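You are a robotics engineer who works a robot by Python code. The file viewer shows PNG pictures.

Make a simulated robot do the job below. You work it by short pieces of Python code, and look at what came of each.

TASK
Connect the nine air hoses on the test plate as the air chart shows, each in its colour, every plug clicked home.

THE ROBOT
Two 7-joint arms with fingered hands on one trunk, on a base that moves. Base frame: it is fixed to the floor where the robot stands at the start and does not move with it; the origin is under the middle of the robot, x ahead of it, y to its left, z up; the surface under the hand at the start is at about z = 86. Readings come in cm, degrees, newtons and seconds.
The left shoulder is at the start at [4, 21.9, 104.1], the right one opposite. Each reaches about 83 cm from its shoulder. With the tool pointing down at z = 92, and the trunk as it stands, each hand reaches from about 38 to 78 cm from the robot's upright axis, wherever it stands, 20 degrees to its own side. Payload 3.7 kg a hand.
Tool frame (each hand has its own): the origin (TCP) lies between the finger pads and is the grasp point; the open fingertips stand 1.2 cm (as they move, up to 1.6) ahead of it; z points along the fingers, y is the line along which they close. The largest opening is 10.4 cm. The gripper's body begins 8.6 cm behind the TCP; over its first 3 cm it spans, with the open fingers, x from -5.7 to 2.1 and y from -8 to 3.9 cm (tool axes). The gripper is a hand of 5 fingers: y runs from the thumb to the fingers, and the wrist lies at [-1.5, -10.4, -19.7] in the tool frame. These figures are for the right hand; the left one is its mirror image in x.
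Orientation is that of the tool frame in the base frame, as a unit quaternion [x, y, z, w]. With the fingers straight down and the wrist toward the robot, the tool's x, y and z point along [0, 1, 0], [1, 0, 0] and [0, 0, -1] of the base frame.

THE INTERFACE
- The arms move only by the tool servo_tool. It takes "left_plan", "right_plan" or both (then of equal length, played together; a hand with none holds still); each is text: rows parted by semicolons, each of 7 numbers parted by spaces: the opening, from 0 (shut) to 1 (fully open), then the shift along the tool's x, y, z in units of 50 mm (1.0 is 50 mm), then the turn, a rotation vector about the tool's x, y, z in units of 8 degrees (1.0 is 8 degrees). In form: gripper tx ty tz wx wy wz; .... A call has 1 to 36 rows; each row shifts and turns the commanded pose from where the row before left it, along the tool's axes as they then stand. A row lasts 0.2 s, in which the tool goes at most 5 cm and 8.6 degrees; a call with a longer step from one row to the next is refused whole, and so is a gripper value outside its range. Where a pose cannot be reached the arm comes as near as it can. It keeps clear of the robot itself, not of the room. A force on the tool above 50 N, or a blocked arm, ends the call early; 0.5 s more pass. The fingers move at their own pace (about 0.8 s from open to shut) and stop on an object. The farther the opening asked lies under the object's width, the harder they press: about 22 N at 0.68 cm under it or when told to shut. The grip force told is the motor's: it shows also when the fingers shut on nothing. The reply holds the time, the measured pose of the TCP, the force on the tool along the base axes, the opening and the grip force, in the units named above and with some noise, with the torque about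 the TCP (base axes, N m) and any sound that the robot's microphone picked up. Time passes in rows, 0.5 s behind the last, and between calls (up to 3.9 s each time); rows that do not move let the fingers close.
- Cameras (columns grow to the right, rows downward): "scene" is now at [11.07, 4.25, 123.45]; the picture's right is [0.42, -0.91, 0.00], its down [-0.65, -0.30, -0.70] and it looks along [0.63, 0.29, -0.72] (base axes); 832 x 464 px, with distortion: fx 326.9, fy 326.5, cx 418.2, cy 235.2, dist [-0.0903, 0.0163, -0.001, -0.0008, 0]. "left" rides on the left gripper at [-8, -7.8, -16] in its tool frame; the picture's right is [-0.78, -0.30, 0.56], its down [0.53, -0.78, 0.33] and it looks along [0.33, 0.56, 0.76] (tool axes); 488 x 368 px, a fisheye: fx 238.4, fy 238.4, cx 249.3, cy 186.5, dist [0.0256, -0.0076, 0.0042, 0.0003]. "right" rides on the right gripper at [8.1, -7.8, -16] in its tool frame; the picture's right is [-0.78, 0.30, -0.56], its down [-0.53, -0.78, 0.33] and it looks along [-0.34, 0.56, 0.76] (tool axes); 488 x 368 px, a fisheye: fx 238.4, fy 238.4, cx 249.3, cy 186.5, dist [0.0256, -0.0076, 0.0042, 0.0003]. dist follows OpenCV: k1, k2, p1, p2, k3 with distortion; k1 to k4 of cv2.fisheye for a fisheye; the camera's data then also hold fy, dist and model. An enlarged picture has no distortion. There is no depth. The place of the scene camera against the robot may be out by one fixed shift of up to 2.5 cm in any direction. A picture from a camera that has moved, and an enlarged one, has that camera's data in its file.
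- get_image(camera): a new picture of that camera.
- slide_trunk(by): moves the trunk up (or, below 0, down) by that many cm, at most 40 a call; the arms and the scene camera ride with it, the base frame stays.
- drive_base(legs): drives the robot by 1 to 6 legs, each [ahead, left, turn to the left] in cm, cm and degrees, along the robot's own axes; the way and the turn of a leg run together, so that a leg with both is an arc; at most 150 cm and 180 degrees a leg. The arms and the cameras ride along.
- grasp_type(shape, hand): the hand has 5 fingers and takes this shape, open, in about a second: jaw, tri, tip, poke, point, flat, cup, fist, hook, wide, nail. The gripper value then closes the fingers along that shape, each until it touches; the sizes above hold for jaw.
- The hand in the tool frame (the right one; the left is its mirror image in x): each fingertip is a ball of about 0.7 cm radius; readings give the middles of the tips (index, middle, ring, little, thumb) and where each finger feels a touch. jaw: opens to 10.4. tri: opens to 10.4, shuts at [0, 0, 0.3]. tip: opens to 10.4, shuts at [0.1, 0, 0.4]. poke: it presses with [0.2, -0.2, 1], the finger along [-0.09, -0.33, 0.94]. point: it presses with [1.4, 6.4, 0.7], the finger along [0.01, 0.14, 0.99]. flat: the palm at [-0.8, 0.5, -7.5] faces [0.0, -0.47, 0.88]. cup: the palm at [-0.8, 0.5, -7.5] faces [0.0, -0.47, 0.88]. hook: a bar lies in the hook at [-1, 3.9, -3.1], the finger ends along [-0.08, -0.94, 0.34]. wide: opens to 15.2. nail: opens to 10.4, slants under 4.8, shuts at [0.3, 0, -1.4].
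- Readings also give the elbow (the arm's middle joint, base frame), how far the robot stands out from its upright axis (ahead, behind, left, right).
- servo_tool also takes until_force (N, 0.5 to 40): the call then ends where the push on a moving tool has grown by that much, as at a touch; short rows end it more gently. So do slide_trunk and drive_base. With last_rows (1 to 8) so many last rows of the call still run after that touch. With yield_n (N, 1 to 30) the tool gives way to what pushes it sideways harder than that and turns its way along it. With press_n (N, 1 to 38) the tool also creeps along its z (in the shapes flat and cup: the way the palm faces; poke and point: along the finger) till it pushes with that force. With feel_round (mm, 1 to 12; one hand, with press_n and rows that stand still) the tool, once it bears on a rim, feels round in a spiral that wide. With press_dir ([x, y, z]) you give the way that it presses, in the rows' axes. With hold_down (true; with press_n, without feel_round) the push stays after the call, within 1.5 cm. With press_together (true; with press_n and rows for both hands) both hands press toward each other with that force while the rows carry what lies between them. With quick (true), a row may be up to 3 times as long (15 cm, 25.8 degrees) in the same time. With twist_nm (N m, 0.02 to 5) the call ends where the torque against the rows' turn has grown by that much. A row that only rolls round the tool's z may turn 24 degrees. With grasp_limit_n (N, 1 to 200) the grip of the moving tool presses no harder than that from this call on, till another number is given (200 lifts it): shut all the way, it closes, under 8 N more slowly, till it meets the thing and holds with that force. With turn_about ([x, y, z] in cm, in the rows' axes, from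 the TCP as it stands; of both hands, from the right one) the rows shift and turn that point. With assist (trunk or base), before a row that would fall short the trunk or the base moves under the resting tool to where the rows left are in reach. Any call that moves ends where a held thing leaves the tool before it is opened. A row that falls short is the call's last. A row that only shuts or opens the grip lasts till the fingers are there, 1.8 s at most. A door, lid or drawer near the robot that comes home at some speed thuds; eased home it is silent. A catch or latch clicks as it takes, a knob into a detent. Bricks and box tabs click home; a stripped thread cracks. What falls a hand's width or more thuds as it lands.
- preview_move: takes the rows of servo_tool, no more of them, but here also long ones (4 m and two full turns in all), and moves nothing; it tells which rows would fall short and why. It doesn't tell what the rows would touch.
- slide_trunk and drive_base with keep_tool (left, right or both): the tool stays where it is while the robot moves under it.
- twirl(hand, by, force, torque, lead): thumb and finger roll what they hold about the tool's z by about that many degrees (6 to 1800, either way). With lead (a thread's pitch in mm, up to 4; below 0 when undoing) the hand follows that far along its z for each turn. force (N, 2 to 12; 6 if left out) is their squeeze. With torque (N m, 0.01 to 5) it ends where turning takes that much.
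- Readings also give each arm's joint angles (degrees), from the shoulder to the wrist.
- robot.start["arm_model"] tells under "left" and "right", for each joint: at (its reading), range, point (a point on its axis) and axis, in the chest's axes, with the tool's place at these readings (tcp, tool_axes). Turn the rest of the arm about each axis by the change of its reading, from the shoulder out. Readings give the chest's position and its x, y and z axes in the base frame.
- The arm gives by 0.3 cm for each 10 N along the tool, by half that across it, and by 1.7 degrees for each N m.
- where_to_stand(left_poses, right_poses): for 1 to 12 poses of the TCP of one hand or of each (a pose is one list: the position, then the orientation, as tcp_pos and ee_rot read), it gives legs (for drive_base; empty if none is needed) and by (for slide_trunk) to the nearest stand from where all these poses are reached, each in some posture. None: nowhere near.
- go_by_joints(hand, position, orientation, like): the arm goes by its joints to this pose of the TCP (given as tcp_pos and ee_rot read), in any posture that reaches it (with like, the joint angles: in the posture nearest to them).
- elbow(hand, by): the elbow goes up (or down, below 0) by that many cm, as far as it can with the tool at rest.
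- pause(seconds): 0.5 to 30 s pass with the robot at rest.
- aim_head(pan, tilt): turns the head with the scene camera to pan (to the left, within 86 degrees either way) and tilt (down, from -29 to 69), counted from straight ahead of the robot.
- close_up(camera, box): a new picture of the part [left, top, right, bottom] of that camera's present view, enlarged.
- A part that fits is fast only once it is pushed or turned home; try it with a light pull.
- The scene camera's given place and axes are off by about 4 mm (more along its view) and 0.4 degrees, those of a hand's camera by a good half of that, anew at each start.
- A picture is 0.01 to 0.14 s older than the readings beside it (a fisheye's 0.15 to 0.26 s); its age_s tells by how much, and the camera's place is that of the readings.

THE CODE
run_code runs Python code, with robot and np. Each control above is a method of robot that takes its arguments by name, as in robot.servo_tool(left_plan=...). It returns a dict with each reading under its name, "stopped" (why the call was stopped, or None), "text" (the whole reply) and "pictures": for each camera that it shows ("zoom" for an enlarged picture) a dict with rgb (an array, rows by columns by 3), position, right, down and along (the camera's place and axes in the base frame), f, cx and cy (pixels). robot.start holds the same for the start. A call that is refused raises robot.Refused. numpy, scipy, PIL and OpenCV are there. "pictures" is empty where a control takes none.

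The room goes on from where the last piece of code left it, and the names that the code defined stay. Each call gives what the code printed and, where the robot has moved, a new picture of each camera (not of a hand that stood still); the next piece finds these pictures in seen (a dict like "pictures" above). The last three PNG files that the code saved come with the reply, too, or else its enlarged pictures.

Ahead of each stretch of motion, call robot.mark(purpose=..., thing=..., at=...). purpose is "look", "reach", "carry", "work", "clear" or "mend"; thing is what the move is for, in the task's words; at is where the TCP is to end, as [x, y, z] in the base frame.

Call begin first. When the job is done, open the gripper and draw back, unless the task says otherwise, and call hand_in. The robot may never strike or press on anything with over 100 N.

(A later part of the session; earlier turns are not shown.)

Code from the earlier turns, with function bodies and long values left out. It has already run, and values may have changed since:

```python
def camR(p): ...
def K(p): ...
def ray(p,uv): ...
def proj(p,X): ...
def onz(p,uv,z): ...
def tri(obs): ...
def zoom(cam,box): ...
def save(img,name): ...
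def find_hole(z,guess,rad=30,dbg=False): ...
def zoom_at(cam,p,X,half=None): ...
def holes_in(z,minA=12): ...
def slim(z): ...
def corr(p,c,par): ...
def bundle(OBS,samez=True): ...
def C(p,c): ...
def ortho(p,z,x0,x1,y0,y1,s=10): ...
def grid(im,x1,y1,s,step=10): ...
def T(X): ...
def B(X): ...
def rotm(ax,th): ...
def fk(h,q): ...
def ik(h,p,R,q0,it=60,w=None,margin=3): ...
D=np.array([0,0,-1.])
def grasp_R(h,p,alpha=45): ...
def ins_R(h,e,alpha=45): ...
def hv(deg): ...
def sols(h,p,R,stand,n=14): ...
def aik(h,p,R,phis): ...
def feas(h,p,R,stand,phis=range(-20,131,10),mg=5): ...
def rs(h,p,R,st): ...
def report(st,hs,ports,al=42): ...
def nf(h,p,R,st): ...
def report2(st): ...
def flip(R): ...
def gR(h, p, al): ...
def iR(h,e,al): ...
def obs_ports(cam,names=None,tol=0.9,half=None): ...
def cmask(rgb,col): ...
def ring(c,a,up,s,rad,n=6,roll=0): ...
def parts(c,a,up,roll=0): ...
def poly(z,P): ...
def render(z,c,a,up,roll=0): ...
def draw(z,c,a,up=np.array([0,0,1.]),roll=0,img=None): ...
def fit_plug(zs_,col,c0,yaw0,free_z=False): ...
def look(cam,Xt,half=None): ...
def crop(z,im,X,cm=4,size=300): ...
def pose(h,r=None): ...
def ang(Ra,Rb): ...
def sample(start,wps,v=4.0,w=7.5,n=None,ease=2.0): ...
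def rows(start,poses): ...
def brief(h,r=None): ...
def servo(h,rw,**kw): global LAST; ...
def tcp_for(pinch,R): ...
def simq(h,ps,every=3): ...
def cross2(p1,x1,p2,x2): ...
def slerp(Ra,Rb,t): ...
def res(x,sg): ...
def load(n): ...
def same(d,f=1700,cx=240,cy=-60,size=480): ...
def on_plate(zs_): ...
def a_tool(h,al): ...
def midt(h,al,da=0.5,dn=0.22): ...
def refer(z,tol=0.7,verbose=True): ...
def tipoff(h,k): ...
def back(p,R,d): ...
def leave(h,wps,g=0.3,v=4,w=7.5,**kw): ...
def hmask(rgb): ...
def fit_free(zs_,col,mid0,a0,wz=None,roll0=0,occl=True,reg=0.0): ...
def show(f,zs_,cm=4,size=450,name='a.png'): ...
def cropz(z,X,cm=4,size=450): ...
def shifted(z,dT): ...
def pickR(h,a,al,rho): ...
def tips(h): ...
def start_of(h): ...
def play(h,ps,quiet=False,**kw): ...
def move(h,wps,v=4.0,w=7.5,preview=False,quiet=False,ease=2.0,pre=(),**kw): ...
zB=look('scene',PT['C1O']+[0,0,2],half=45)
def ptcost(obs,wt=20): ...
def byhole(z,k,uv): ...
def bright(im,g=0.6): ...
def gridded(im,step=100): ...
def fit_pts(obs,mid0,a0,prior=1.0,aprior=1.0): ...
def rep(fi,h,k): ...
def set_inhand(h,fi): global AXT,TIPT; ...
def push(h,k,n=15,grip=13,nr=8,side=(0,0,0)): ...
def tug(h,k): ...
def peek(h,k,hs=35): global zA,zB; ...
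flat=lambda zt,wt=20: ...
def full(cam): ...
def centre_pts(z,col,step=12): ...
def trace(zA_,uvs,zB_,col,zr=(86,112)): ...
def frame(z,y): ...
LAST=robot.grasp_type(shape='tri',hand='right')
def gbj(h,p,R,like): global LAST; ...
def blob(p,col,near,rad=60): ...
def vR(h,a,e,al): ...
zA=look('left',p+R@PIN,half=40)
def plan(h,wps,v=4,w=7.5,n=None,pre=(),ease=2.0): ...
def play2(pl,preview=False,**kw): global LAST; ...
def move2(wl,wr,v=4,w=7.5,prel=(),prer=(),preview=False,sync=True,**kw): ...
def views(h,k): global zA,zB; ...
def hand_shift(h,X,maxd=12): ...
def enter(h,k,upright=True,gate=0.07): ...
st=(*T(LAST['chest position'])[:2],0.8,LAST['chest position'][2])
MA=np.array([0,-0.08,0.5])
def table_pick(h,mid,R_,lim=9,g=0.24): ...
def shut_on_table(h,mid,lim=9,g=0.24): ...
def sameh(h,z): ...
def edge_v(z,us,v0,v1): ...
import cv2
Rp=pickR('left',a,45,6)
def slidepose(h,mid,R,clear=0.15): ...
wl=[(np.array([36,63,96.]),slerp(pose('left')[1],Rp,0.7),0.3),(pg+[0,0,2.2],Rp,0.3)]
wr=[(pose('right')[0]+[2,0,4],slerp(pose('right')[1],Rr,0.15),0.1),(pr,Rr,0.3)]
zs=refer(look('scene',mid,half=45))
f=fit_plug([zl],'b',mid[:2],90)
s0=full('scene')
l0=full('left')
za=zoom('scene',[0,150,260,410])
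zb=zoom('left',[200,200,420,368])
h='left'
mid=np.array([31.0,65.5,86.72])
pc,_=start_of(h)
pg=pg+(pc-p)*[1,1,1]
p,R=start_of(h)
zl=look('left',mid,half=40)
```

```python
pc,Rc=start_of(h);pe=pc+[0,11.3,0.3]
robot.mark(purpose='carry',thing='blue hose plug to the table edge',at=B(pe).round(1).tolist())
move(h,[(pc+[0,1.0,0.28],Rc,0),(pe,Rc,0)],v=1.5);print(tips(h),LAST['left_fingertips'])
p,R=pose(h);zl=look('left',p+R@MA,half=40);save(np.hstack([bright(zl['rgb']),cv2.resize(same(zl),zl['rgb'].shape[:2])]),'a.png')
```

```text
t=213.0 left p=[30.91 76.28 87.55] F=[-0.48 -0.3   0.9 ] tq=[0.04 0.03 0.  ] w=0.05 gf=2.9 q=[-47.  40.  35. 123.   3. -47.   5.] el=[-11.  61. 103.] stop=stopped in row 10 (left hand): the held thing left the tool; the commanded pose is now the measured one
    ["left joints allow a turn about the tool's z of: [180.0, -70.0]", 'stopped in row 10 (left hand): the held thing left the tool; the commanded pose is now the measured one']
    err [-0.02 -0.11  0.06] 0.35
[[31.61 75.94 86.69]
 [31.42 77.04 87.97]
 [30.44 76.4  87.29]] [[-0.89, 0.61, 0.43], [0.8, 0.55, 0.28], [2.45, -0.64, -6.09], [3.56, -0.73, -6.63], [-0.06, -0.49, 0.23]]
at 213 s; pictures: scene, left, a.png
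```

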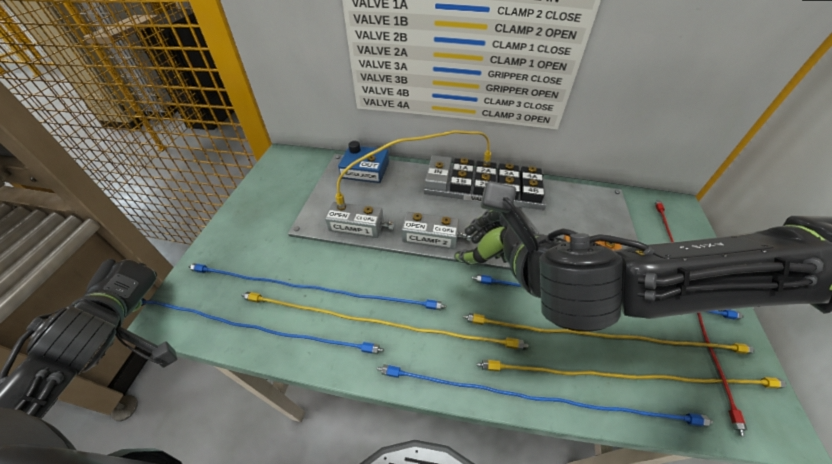

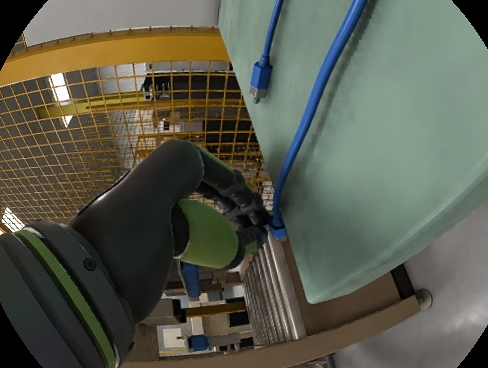

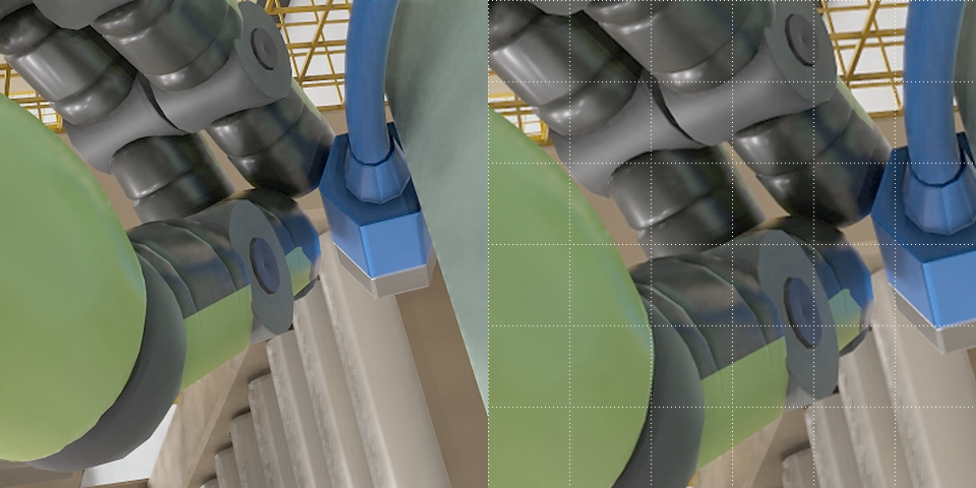

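```python
p,R=pose(h);robot.mark(purpose='reach',thing='blue hose plug',at=B(p+[0,0,-1.5]).round(1).tolist())
play(h,[(p,R,0.3)],grasp_limit_n=13)
zl=look('left',p+R@MA+[0,0,-1.2],half=40);zs=refer(look('scene',p+[0,0,-1.5],half=45));zr=look('right',p+[0,0,-1.5],half=30)
f=fit_free([zl],'b',[31.0,76.7,85.9],[0,1,-0.3],wz=lambda m,a:2*(m[1]-76.7)**2);print(f['mid'],f['at'],f['cost']);show(f,[zl,zs,zr]);rep(f,h,'C1C')
```

```text
t=214.1 left p=[30.91 76.28 87.55] F=[0.1 0.9 0.2] tq=[ 0.02  0.01 -0.02] w=3.17 gf=0.0 q=[-47.  40.  35. 123.   3. -47.   5.] el=[-11.  61. 103.] stop=None
    ['left_mean force: [0.35, -0.13, 0.02]', 'right_mean force: [0.06, -0.05, -0.05]', "left joints allow a turn about the tool's z of: [180.0, -70.0]"]
    err [0. 0. 0.] 0.0
[30.92 76.77 85.02] [-0.21  0.93 -0.31] -2.531793158506593
cost -2.5 axis [-0.21  0.93 -0.31] | tool mid [-1.43 -0.26  2.13] axis [ 0.45 -0.25  0.86] | tip-port [-25.86  41.17  -7.4 ]
at 214 s; pictures: scene, left, a.png
```

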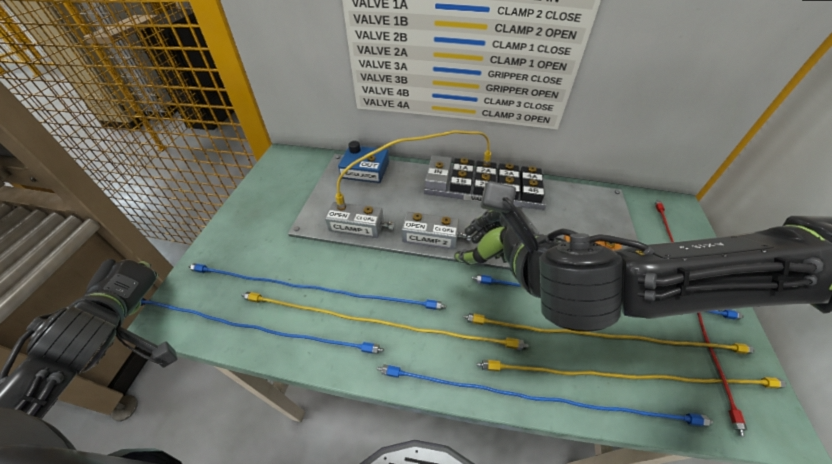

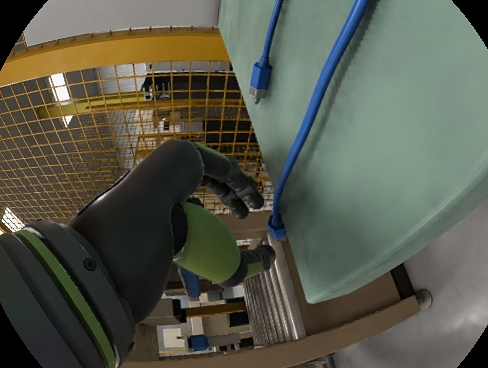

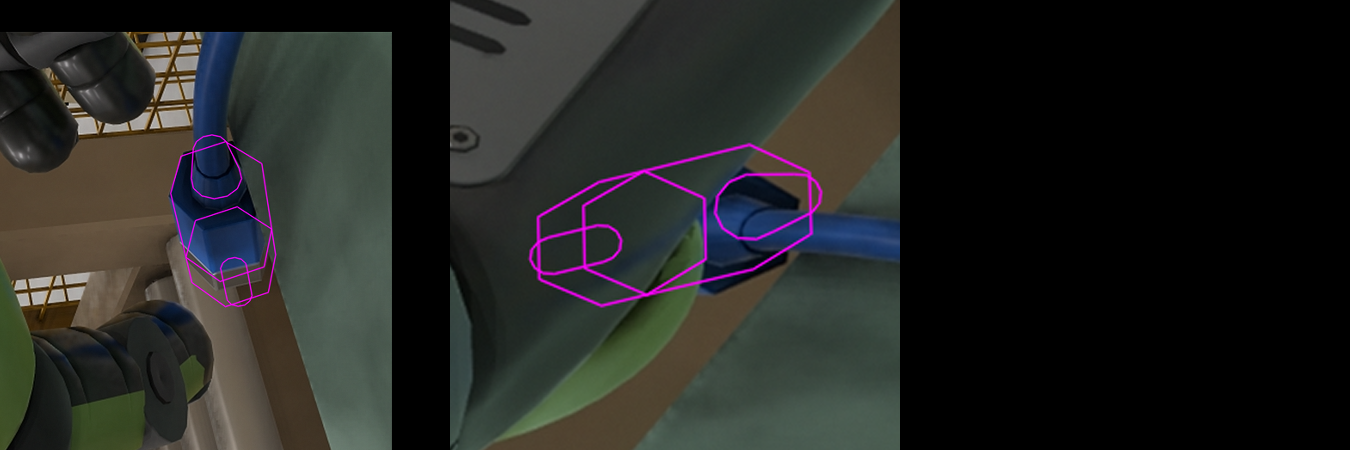

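```python
def views2(h,X,cm=2.5,cs=3.6):
    global zA,zB
    X=np.array(X,float);zA=look(h,X,half=36);zB=refer(look('scene',X,half=45))
    a=cropz(zA,B(X),cm,600);b=cropz(zB,B(X),cs,600);save(np.hstack([gridded(bright(a['rgb'],.6)),gridded(bright(b['rgb'],.6))]),'a.png');return a,b
c2,c1=views2(h,[31,77,85.1])
```

```text
at 214 s; pictures: a.png
```

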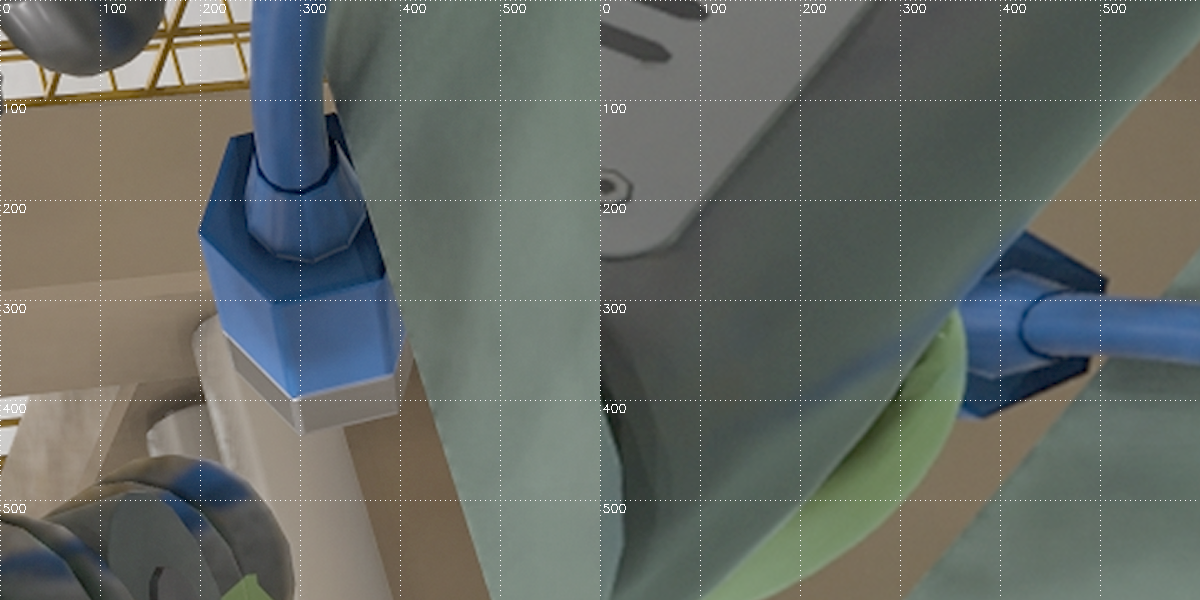

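```python
def fit2(a,va,b,vb,extra,mid0,a0,sa=2,sb=3):
    """va, vb: consecutive rear hex corners, counter-clockwise in each picture (None = hidden); extra: further obs"""
    best=None
    for k in range(6 if vb else 1):
        obs=[(a,-2.6,-i,np.array(uv,float),sa) for i,uv in enumerate(va) if uv]+[(b,-2.6,-i-k,np.array(uv,float),sb) for i,uv in enumerate(vb) if uv]+[(z,s_,i,np.array(uv,float),sg) for z,s_,i,uv,sg in extra]
        f=fit_pts(obs,np.array(mid0,float),a0)
        if best is None or f['cost']<best['cost']: best=f
    return best
fi=fit2(c2,[(334,113),(232,137),(200,230),(275,306),(385,280)],c1,[(383,418),(487,371),(508,279),(428,230)],[(c2,-.78,-3,(294,398),2),(c2,0,-3,(302,433),2),(c2,0,-4,(397,412),2),(c2,-.78,-2,(225,335),3),(c1,-3.38,None,(448,323),4)],[31,77,85],[0,1,-.3])
print(fi['mid']);rep(fi,h,'C1C');show(fi,[zA,zB])
```

```text
[30.93 76.62 85.07]
cost 138.7 axis [ 0.02  0.94 -0.35] | tool mid [-1.49 -0.24  1.99] axis [ 0.42 -0.02  0.91] | tip-port [-25.31  41.05  -7.41]
at 214 s; pictures: a.png
```

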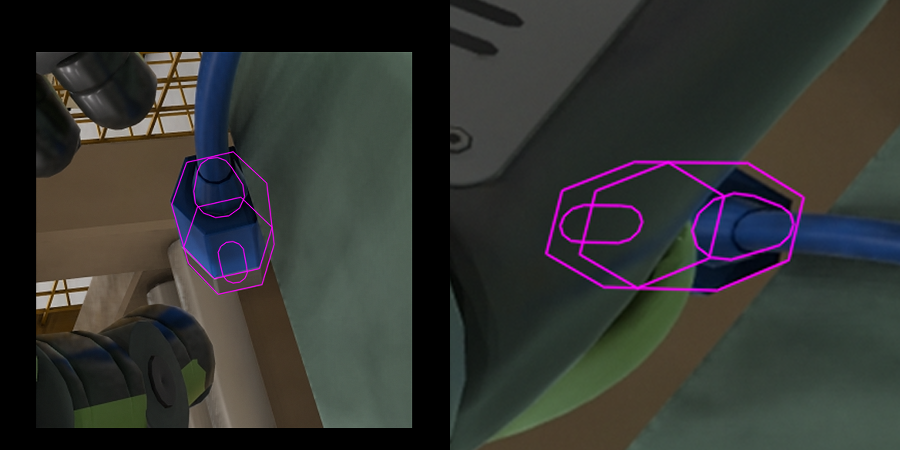

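```python
m_=np.array([30.95,76.8,85.05]);a=np.array([0.02,0.94,-0.35]);a/=np.linalg.norm(a)
Rg=pickR(h,a,44,3);MV=np.array([0.1,-0.1,0.47]);pg=m_-Rg@MV;print(pg,Rg,rs(h,pg,Rg,st))
robot.mark(purpose='reach',thing='blue hose plug',at=B(pg).round(1).tolist())
p,R=pose(h)
move(h,[((p+pg)/2+[0,0.4,0.2],slerp(R,Rg,0.8),0.3),(pg,Rg,0.3)],v=1.2,w=6,until_force=3,ease=1);print(tips(h))
p,R=pose(h);zl=look('left',p+R@MA,half=40);save(same(zl),'a.png');print(R.T@(m_-p))
```

```text
[31.03 76.51 85.44] [[-0.02  1.    0.05]
 [ 0.9  -0.    0.43]
 [ 0.43  0.05 -0.9 ]] neg -20..90 pos -10..60
t=215.7 left p=[30.9  76.55 85.33] F=[0.6  0.38 0.8 ] tq=[0.01 0.03 0.02] w=3.18 gf=0.1 q=[-50.  47.  42. 114.  38. -45.  -6.] el=[ -9.  64. 106.] stop=None
    ["left joints allow a turn about the tool's z of: [260.0, -360.0]"]
    err [ 0.13 -0.04  0.11] 0.45
[[33.2  75.85 84.69]
 [33.08 77.43 85.42]
 [28.57 76.7  84.87]]
[0.11 0.04 0.36]
at 216 s; pictures: scene, left, a.png
```

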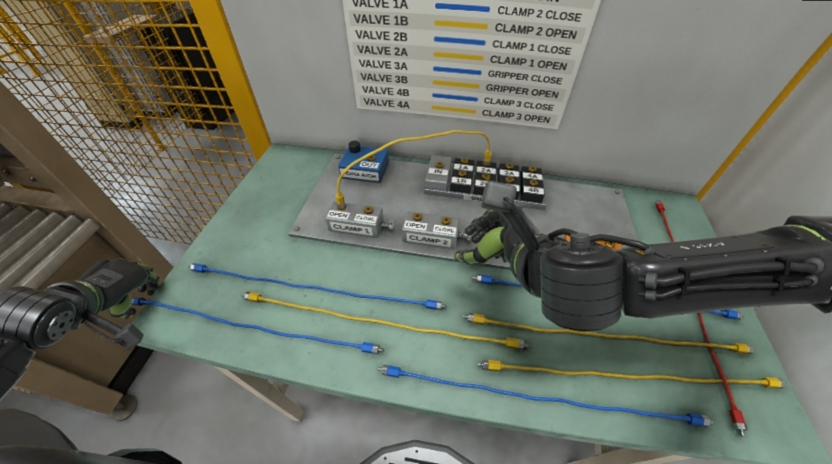

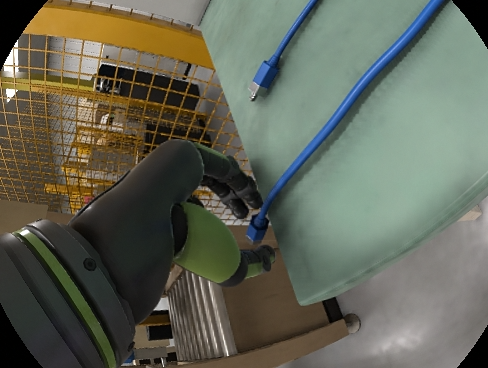

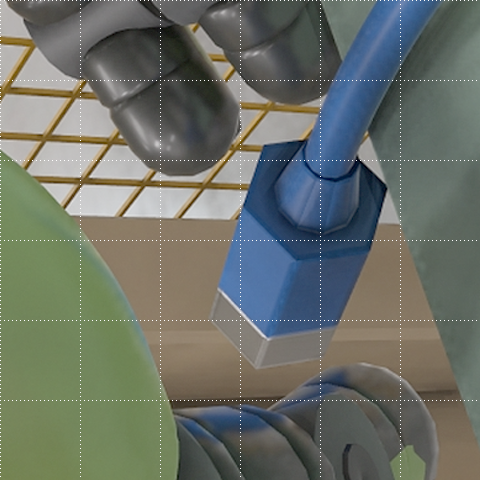

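```python
def samez(d,cx=240):
    q=dict(d);q['rgb']=same(d,cx=cx);q['f']=1700;q['cx']=cx;q['cy']=-60;return q
sz=samez(zl)
fi=fit2(sz,[(356,138),(264,145),(242,206),(295,262),(366,250),(388,190)],None,[],[(sz,-.78,-3,(268,337),2),(sz,0,-3,(258,368),2),(sz,0,-2,(209,319),2),(sz,0,-4,(321,358),2)],m_,a);print(fi['mid']);rep(fi,h,'C1C')
```

```text
[30.42 76.05 85.38]
cost 41.7 axis [ 0.02  0.94 -0.35] | tool mid [-0.41 -0.47 -0.29] axis [0.69 0.   0.72] | tip-port [-25.84  40.49  -7.11]
at 216 s; pictures: none, as the robot has not moved
```

```python
c2,c1=views2(h,m_,2.5,3.6)
```

```text
at 216 s; pictures: a.png
```

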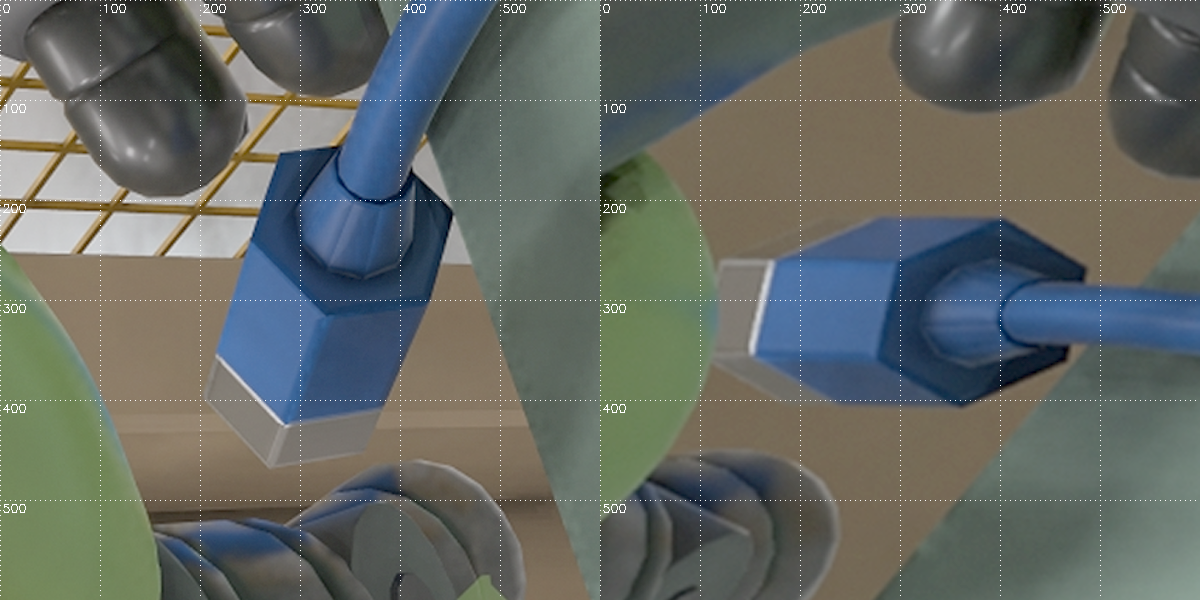

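```python
va=[(279,154),(250,242),(324,316),(427,302),(453,212)]
vb=[(402,218),(300,262),(278,356),(362,406),(468,358),(486,272)]
ex=[(c2,-.78,-2,(286,425),2),(c2,0,-2,(270,466),2),(c2,0,-1,(205,398),2),(c2,0,-3,(362,452),2),(c2,-3.38,None,(373,172),3),(c1,-3.38,None,(430,313),3)]
fi=fit2(c2,va,c1,vb,ex,m_,a);print(fi['mid']);rep(fi,h,'C1C');show(fi,[zA,zB])
fs=fit2(c1,vb,None,[],[(c1,-.78,-1,(172,260),2),(c1,-.78,-2,(152,354),2),(c1,0,-1,(121,260),2)],m_,a);print(fs['mid']);rep(fs,h,'C1C')
```

```text
[30.85 76.81 84.88]
cost 95.1 axis [-0.    0.94 -0.35] | tool mid [ 0.04 -0.07  0.52] axis [ 0.69 -0.02  0.72] | tip-port [-25.46  41.24  -7.61]
[30.83 76.7  85.13]
cost 4.9 axis [ 0.01  0.95 -0.32] | tool mid [ 0.05 -0.08  0.25] axis [ 0.71 -0.01  0.7 ] | tip-port [-25.45  41.16  -7.31]
at 216 s; pictures: a.png
```

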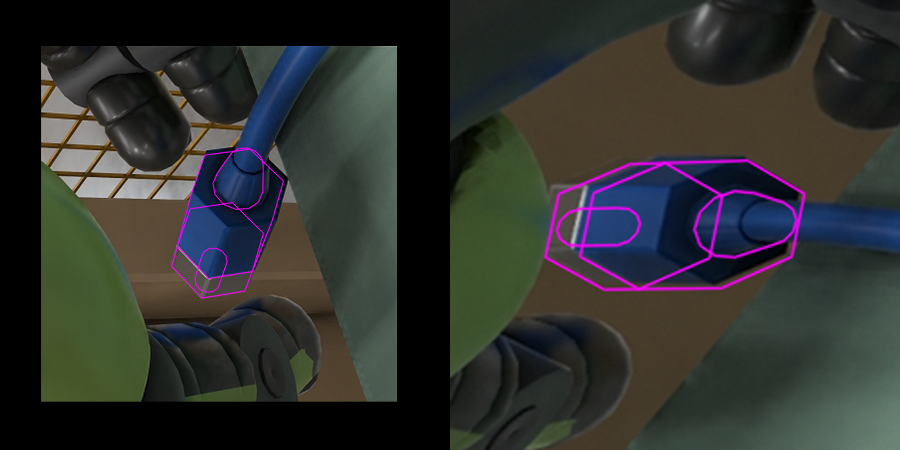

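```python
def tipover(h,z,r=0.7):
    im=bright(z['rgb'],.6).copy();u=np.random.RandomState(0).randn(800,3);u/=np.linalg.norm(u,axis=1)[:,None]
    for t in tips(h):
        q=proj(z,B(t+r*u));cv2.polylines(im,[cv2.convexHull(q.astype(np.int32))],True,(255,0,255),1)
    return im
save(np.hstack([tipover(h,cropz(zA,B(m_),4,600)),tipover(h,cropz(zB,B(m_),6,600))]),'a.png')
```

```text
at 216 s; pictures: a.png
```

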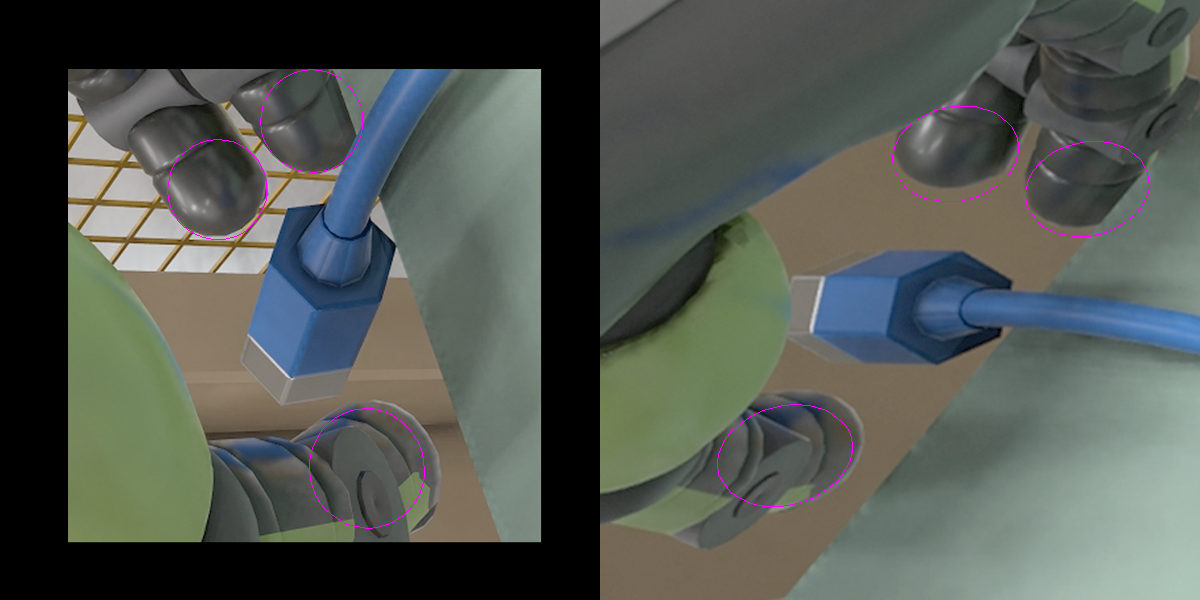

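```python
p,R=start_of(h);play(h,[(p,R,0)],grasp_limit_n=13);print(LAST['left_fingertips'])
p,R=pose(h);zl=look('left',p+R@MA,half=40);save(same(zl),'a.png')
```

```text
t=217.2 left p=[30.92 76.54 85.35] F=[ 0.05 -0.22  1.3 ] tq=[-0.01  0.01  0.04] w=0.87 gf=9.7 q=[-50.  47.  42. 114.  38. -45.  -5.] el=[ -9.  64. 106.] stop=None
    ['left_mean force: [-0.21, -0.1, 0.06]', 'left_touch: [[-0.61, 0.42, -0.14], [0.7, 0.61, 0.49], -, -, [0.12, -0.8, 0.11]]', 'right_mean force: [0.03, -0.16, 0.17]', "left joints allow a turn about the tool's z of: [260.0, -360.0]"]
    err [ 0.11 -0.04  0.09] 0.45
[[-0.91, 0.65, 0.39], [0.8, 1.01, 0.4], [2.59, -0.66, -5.69], [3.59, -0.78, -6.32], [0.01, -1.36, 0.27]]
at 217 s; pictures: scene, left, a.png
```

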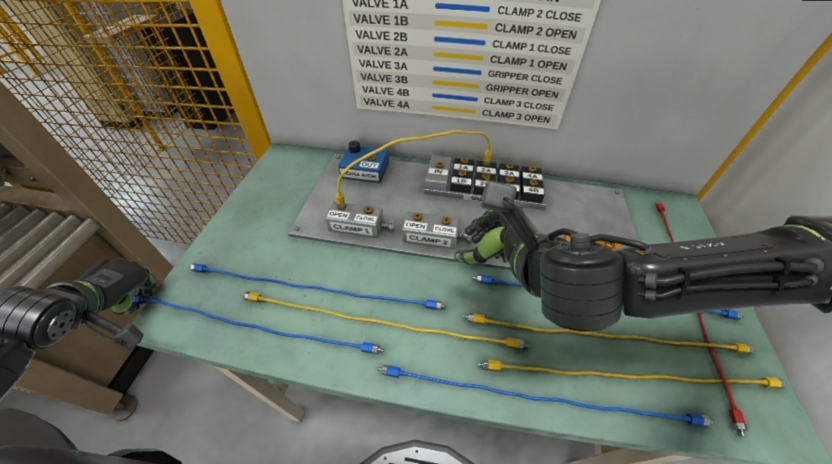

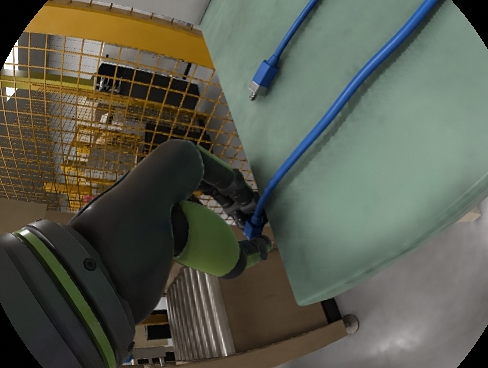

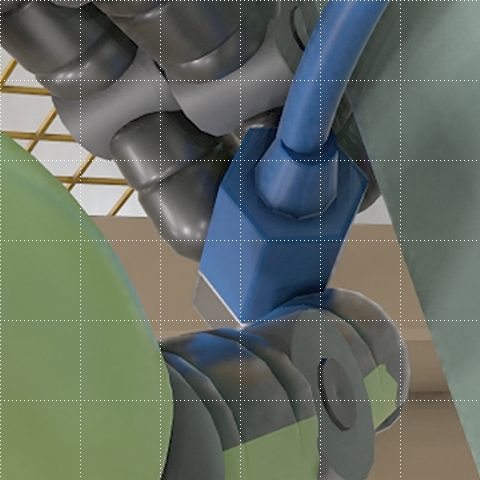

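```python
c2,c1=views2(h,m_,2.5,4.5)
```

```text
at 217 s; pictures: a.png
```

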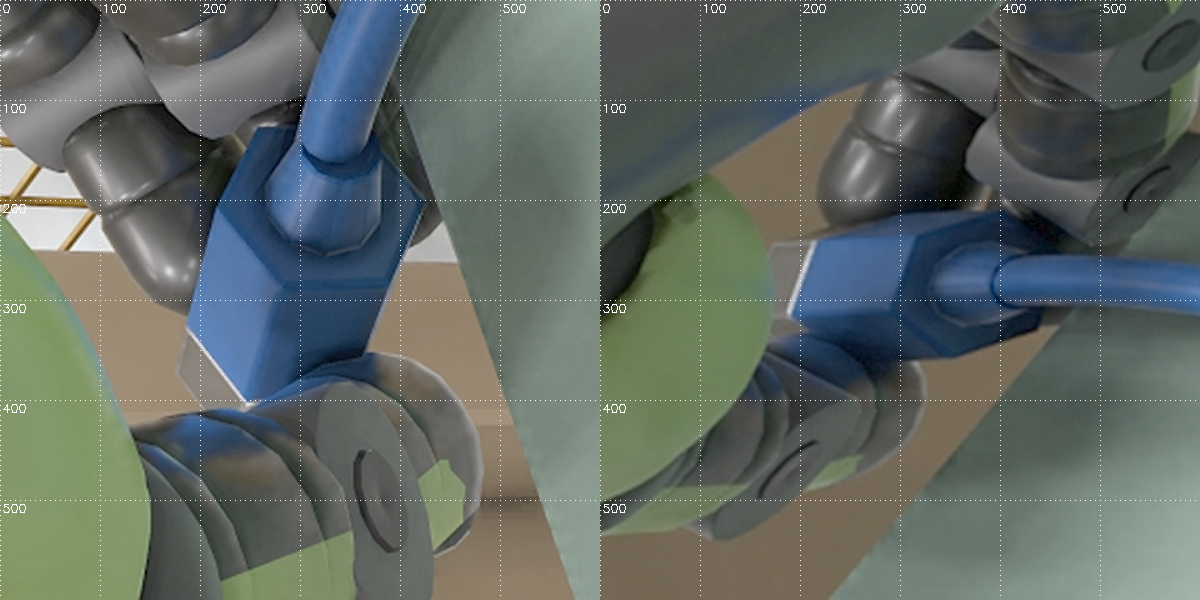

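```python
va=[(258,127),(218,208),(282,289),(386,287),(422,203)]
vb=[(397,210),(314,235),(292,307),(350,357),(437,328)]
ex=[(c2,-.78,-2,(246,404),2),(c2,-.78,-1,(187,330),2),(c2,0,-1,(176,372),2),(c2,-3.38,None,(335,140),3),(c1,-3.38,None,(412,280),3)]
fi=fit2(c2,va,c1,vb,ex,m_,a);print(fi['mid']);rep(fi,h,'C1C');show(fi,[zA,zB])
fs=fit2(c1,vb,None,[],[(c1,-.78,-1,(215,240),2),(c1,-.78,-2,(191,317),2),(c1,0,-1,(170,242),2)],m_,a);print(fs['mid']);rep(fs,h,'C1C')
fs=fit2(c2,va,None,[],ex[:4],m_,a);print(fs['mid']);rep(fs,h,'C1C')
```

```text
[31.07 76.89 85.05]
cost 46.9 axis [-0.03  0.95 -0.33] | tool mid [0.18 0.14 0.43] axis [ 0.71 -0.05  0.7 ] | tip-port [-25.3   41.34  -7.4 ]
[31.15 77.01 84.95]
cost 5.9 axis [-0.02  0.94 -0.34] | tool mid [0.24 0.21 0.57] axis [ 0.7  -0.04  0.72] | tip-port [-25.2   41.45  -7.53]
[30.66 76.19 85.54]
cost 8.4 axis [-0.01  0.94 -0.34] | tool mid [-0.23 -0.25 -0.33] axis [ 0.7  -0.03  0.72] | tip-port [-25.67  40.63  -6.95]
at 217 s; pictures: a.png
```

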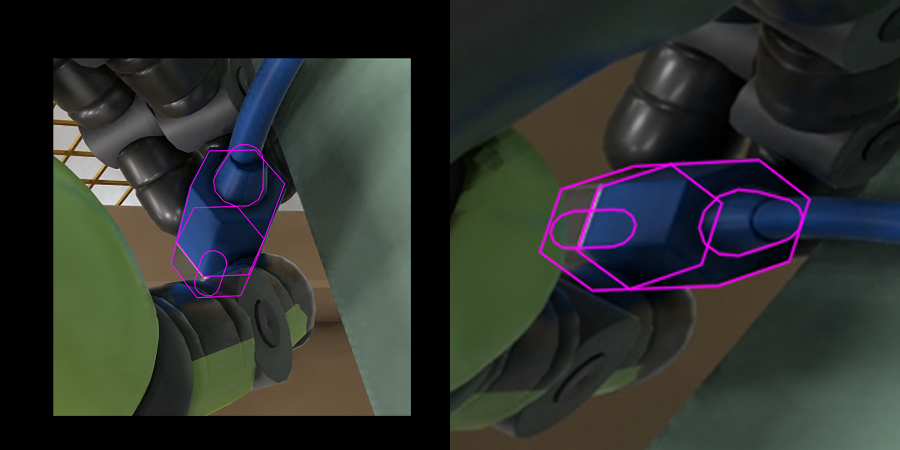

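```python
p,R=start_of(h);Rh=vR(h,[0,0.1,-1],hv(-80),42);ph=np.array([47,42,124.])
wl=[(p+[0,0.3,3],R,0),(np.array([32,69,101.]),slerp(R,Rh,0.4),0),(np.array([36,54,117.]),slerp(R,Rh,0.85),0),(np.array([41,46,123.]),Rh,0),(ph,Rh,0)]
ps=move(h,wl,v=3,w=6,preview=True,ease=4);simq(h,ps)
```

```text
24 rows: ['every row is in reach', 'left fingertips at the last pose, as now bent (base frame): [[37.9, 50.4, 124.2], [37.7, 51.7, 123.2], [34.2, 55.7, 127.2], [33.6, 56.8, 127.0], [35.8, 50.2, 123.8]]']
0 True [-50.  48.  43. 114.  39. -45.  -6.] [ -9.  64. 106.]
3 True [-55.  51.  55. 117.  53. -52.  -8.] [ -9.  65. 108.]
6 True [-55.  54.  68. 122.  71. -66.  -1.] [ -8.  67. 110.]
9 True [-51.  60.  77. 124.  84. -77.  11.] [ -5.  68. 111.]
12 True [-48.  68.  82. 125.  94. -81.  27.] [ -2.  70. 113.]
15 True [-45.  77.  83. 125. 102. -79.  44.] [  2.  71. 116.]
18 True [-44.  90.  83. 122. 104. -73.  59.] [  7.  72. 121.]
21 True [-47. 103.  81. 116. 101. -65.  66.] [ 12.  70. 126.]
23 True [-48. 106.  80. 115. 100. -64.  66.] [ 14.  70. 127.]
at 217 s; pictures: scene
```

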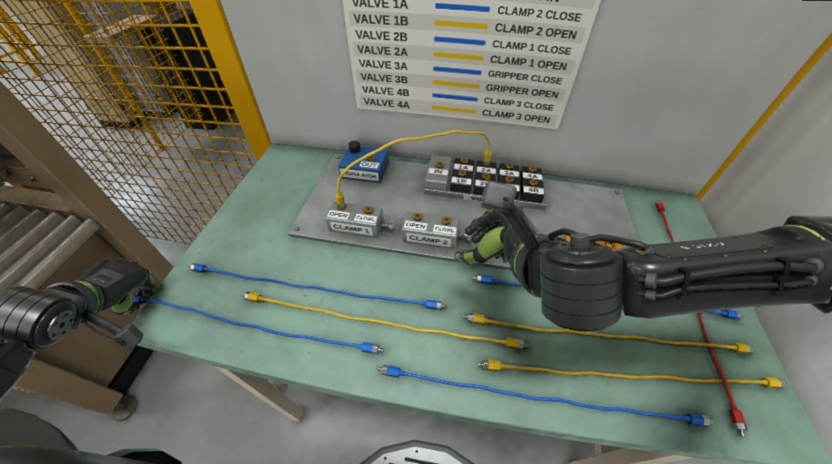

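```python
robot.mark(purpose='carry',thing='blue hose',at=B(ph).round(1).tolist())
move(h,wl,v=3,w=6,ease=4);print(LAST['left_fingertips'])
```

```text
t=222.6 left p=[ 47.12  41.78 123.78] F=[ 0.05 -0.22 -0.3 ] tq=[ 0.03 -0.01  0.  ] w=0.78 gf=13.0 q=[-39. 107.  70. 115. 102. -61.  66.] el=[ 13.  70. 128.] stop=None
    ['left_touch: [[-0.64, 0.4, -0.08], [0.83, 0.67, 0.34], -, -, [0.09, -0.79, 0.11]]', "left joints allow a turn about the tool's z of: [90.0, -140.0]"]
    err [-0.12  0.22  0.22] 0.24
[[-0.74, 0.53, 0.41], [0.88, 1.04, 0.27], [2.6, -0.39, -6.66], [3.67, -0.54, -7.17], [-0.16, -1.28, 0.24]]
at 223 s; pictures: scene, left
```

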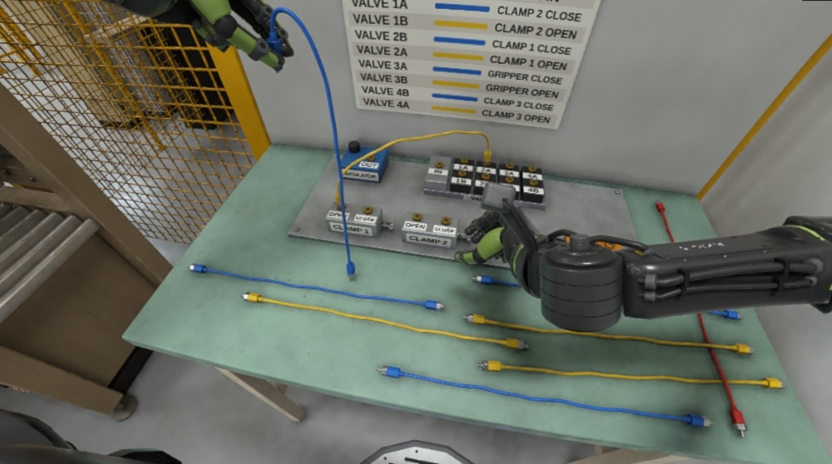

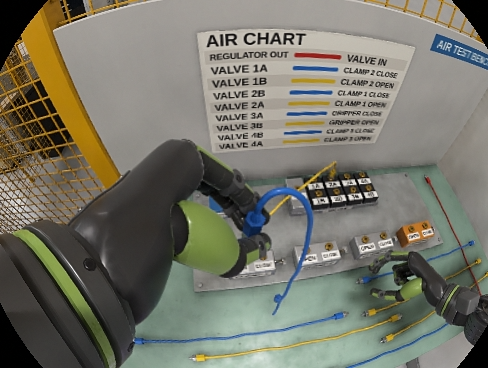

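```python
def hang(col,near,cams=('scene','left','right'),rad=40):
    near=np.array(near,float);P={c:full(c) for c in cams}
    obs=[(P[c],blob(P[c],col,near,rad)) for c in cams[:2]];print([o[1] for o in obs])
    X=tri(obs);X=T(X[0] if isinstance(X,tuple) else X);print('rough',X)
    Z=[refer(look(c,X,half=45)) if c=='scene' else look(c,X,half=32) for c in cams]
    f=fit_free(Z,col,X+[0,0,-0.3],D);print('mid',f['mid'],'axis',f['at'],'cost',f['cost']);show(f,Z);return f,Z
s0=full('scene');l0=full('left');r0=full('right')
X=tri([(s0,(351,268)),(l0,(277,299))]);X=T(X[0] if isinstance(X,tuple) else X);print(X)
f,Z=hang('b',X,('scene','right','left'),rad=12)
```

```text
[45.9  36.98 88.03]
[array([364., 255.]), array([126., 252.])]
rough [47.51 36.21 88.31]
mid [47.98 36.44 88.82] axis [-0.07  0.05 -1.  ] cost -7.347131811302134
at 231 s; pictures: a.png
```

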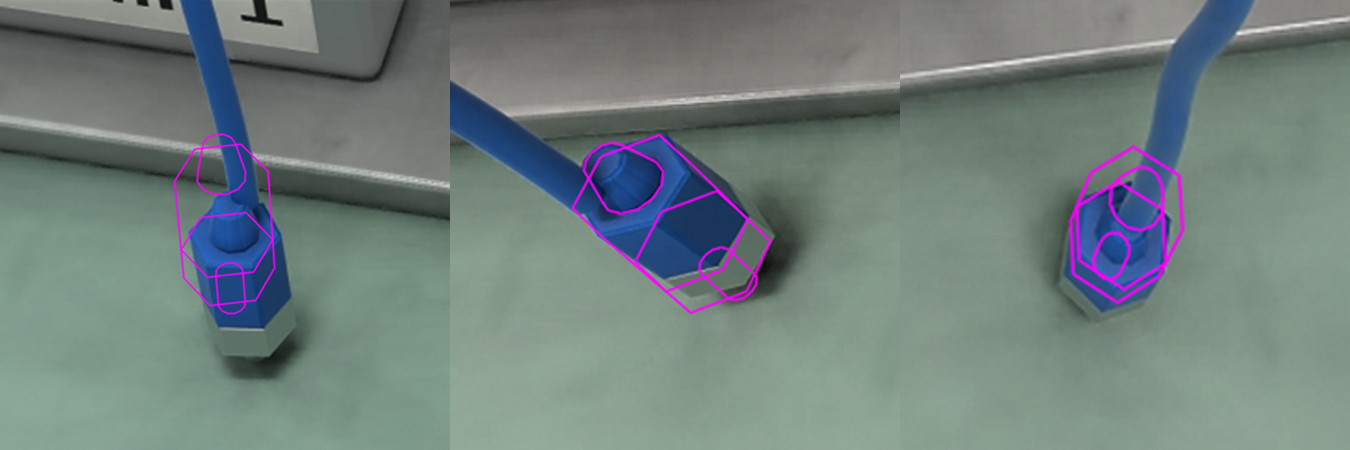

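```python
X=np.array([47.7,36.3,89.5])
Z=[look('scene',X,half=40),look('right',X,half=30),look('left',X,half=25)]
save(np.hstack([bright(cropz(z,B(X),5,500)['rgb'],.8) for z in Z]),'a.png')
zz=look('scene',[47,40,112],half=130);save(zz['rgb'],'b.png')
```

```text
at 231 s; pictures: a.png, b.png
```

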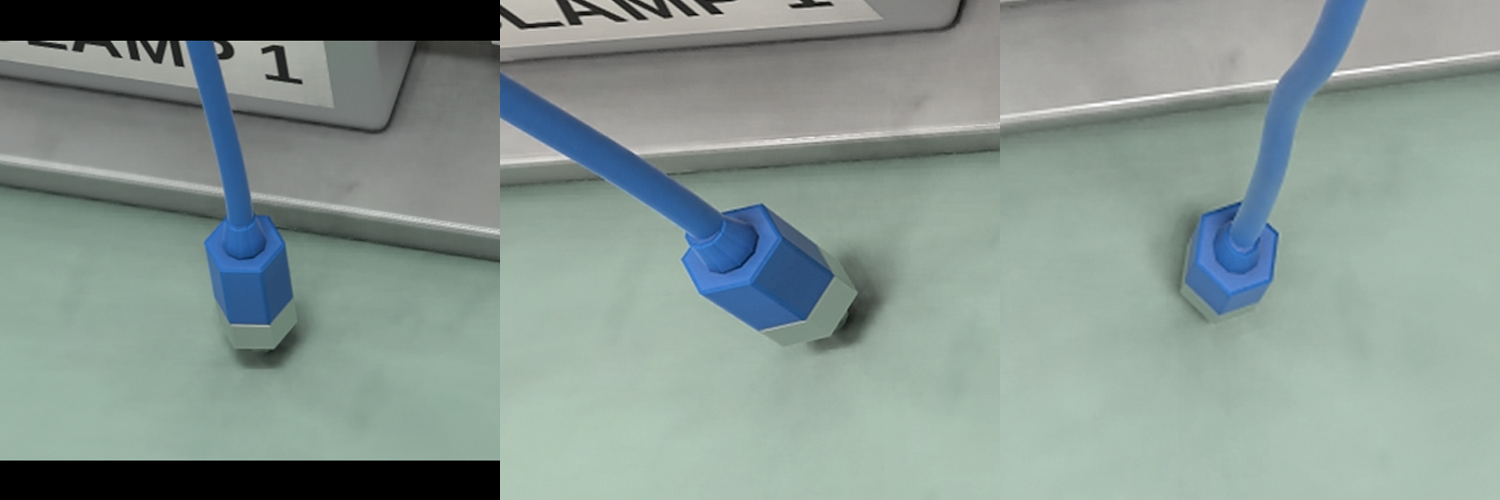

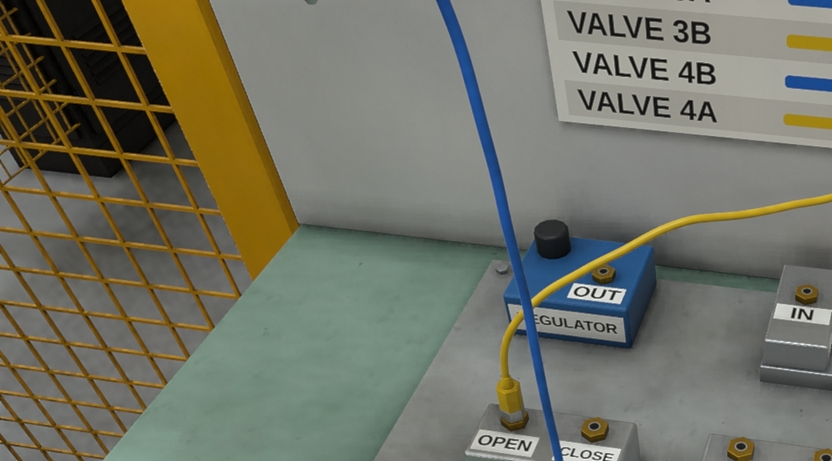

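```python
ph=np.array([46.5,38,130.5]);print(rs(h,ph,Rh,st))
robot.mark(purpose='carry',thing='blue hose',at=B(ph).round(1).tolist())
move(h,[(ph,Rh,0)],v=1.2,ease=3)
```

```text
neg 40..90 pos 40..90
t=233.3 left p=[ 46.49  37.81 130.55] F=[ 1.11  0.37 -0.9 ] tq=[ 0.02  0.01 -0.03] w=0.78 gf=12.9 q=[-33. 117.  72. 109. 107. -65.  71.] el=[ 15.  68. 133.] stop=None
    ['left_touch: [[-0.7, 0.42, -0.11], [0.81, 0.61, 0.42], -, -, [0.12, -0.81, 0.08]]', "left joints allow a turn about the tool's z of: [160.0, -100.0]"]
    err [ 0.01  0.19 -0.05] 0.24
at 233 s; pictures: scene, left
```

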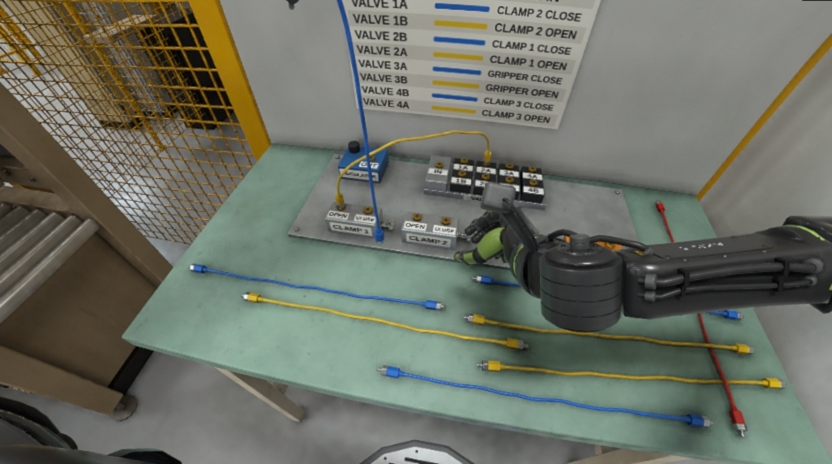

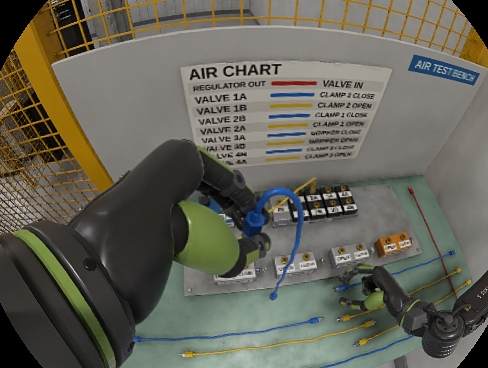

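```python
f,Z=hang('b',[47.3,32.3,95.3],('scene','right','left'),rad=16)
```

```text
[array([378., 233.]), array([118., 228.])]
rough [47.28 32.76 95.83]
refer ['C2O'] shift [0.   0.01 0.  ] rest 0.0
mid [47.2  32.66 95.08] axis [ 0.    0.02 -1.  ] cost -10.720156543196358
at 234 s; pictures: a.png
```

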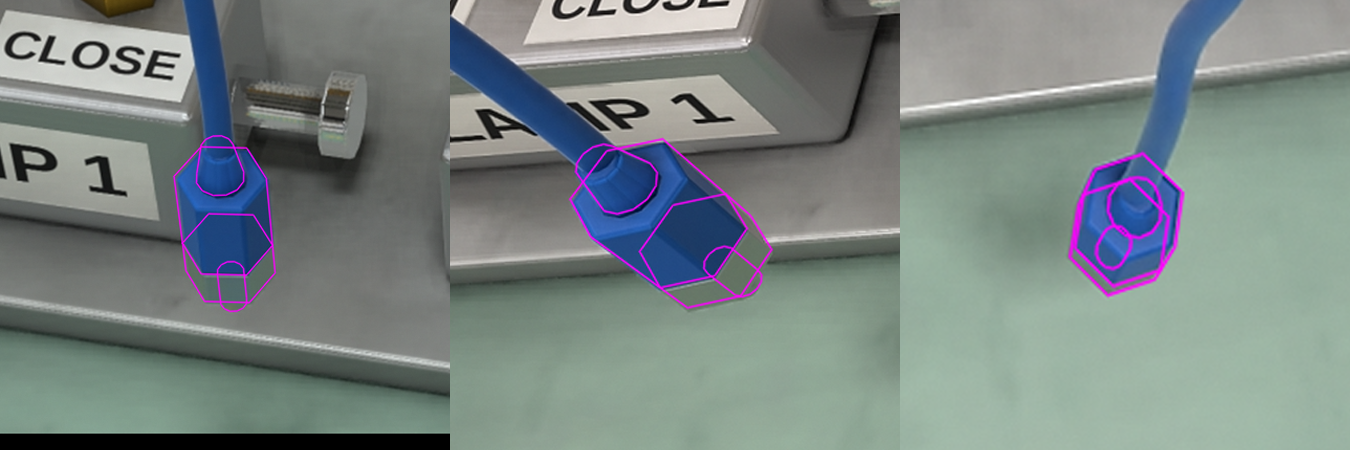

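```python
h='right';m_=f['mid'].copy();e=hv(65);Rg=iR(h,e,40);MVh={'left':np.array([0.12,-0.1,0.55]),'right':np.array([-0.12,-0.1,0.55])}
p,R=pose(h);pc,_=start_of(h);pg=m_-Rg@MVh[h]+(pc-p)*0.8
robot.mark(purpose='reach',thing='blue hose free plug',at=B(pg).round(1).tolist())
move(h,[(pg-e*4+[0,0,0.4],Rg,0.3),(pg,Rg,0.3)],v=2.5,ease=3)
f,Z=hang('b',m_,('scene','right'),rad=10);rep(f,h,'2B');save(same(Z[1]),'b.png')
```

```text
t=235.9 right p=[46.93 32.28 95.57] F=[ 0.8  -0.07 -0.9 ] tq=[0. 0. 0.] w=3.12 gf=0.1 q=[ 77.   5. -98. 108.  23. -87. 147.] el=[ 37.  -5. 112.] stop=None
    ['left_touch: [[-0.6, 0.38, -0.2], [0.83, 0.58, 0.45], -, -, [0.2, -0.68, 0.1]]', "right joints allow a turn about the tool's z of: [70.0, -110.0]"]
    err [0.3  0.2  0.01] 0.44
[array([0., 0.]), array([242., 224.])]
rough [ 23.11  31.97 136.28]
mid [ 23.11  31.97 135.98] axis [ 0.  0. -1.] cost 0.0
cost 0.0 axis [ 0.  0. -1.] | tool mid [ 17.99 -21.46 -37.63] axis [-0.64 -0.    0.77] | tip-port [-48.04  16.68  42.01]
at 236 s; pictures: scene, right, a.png, b.png
```

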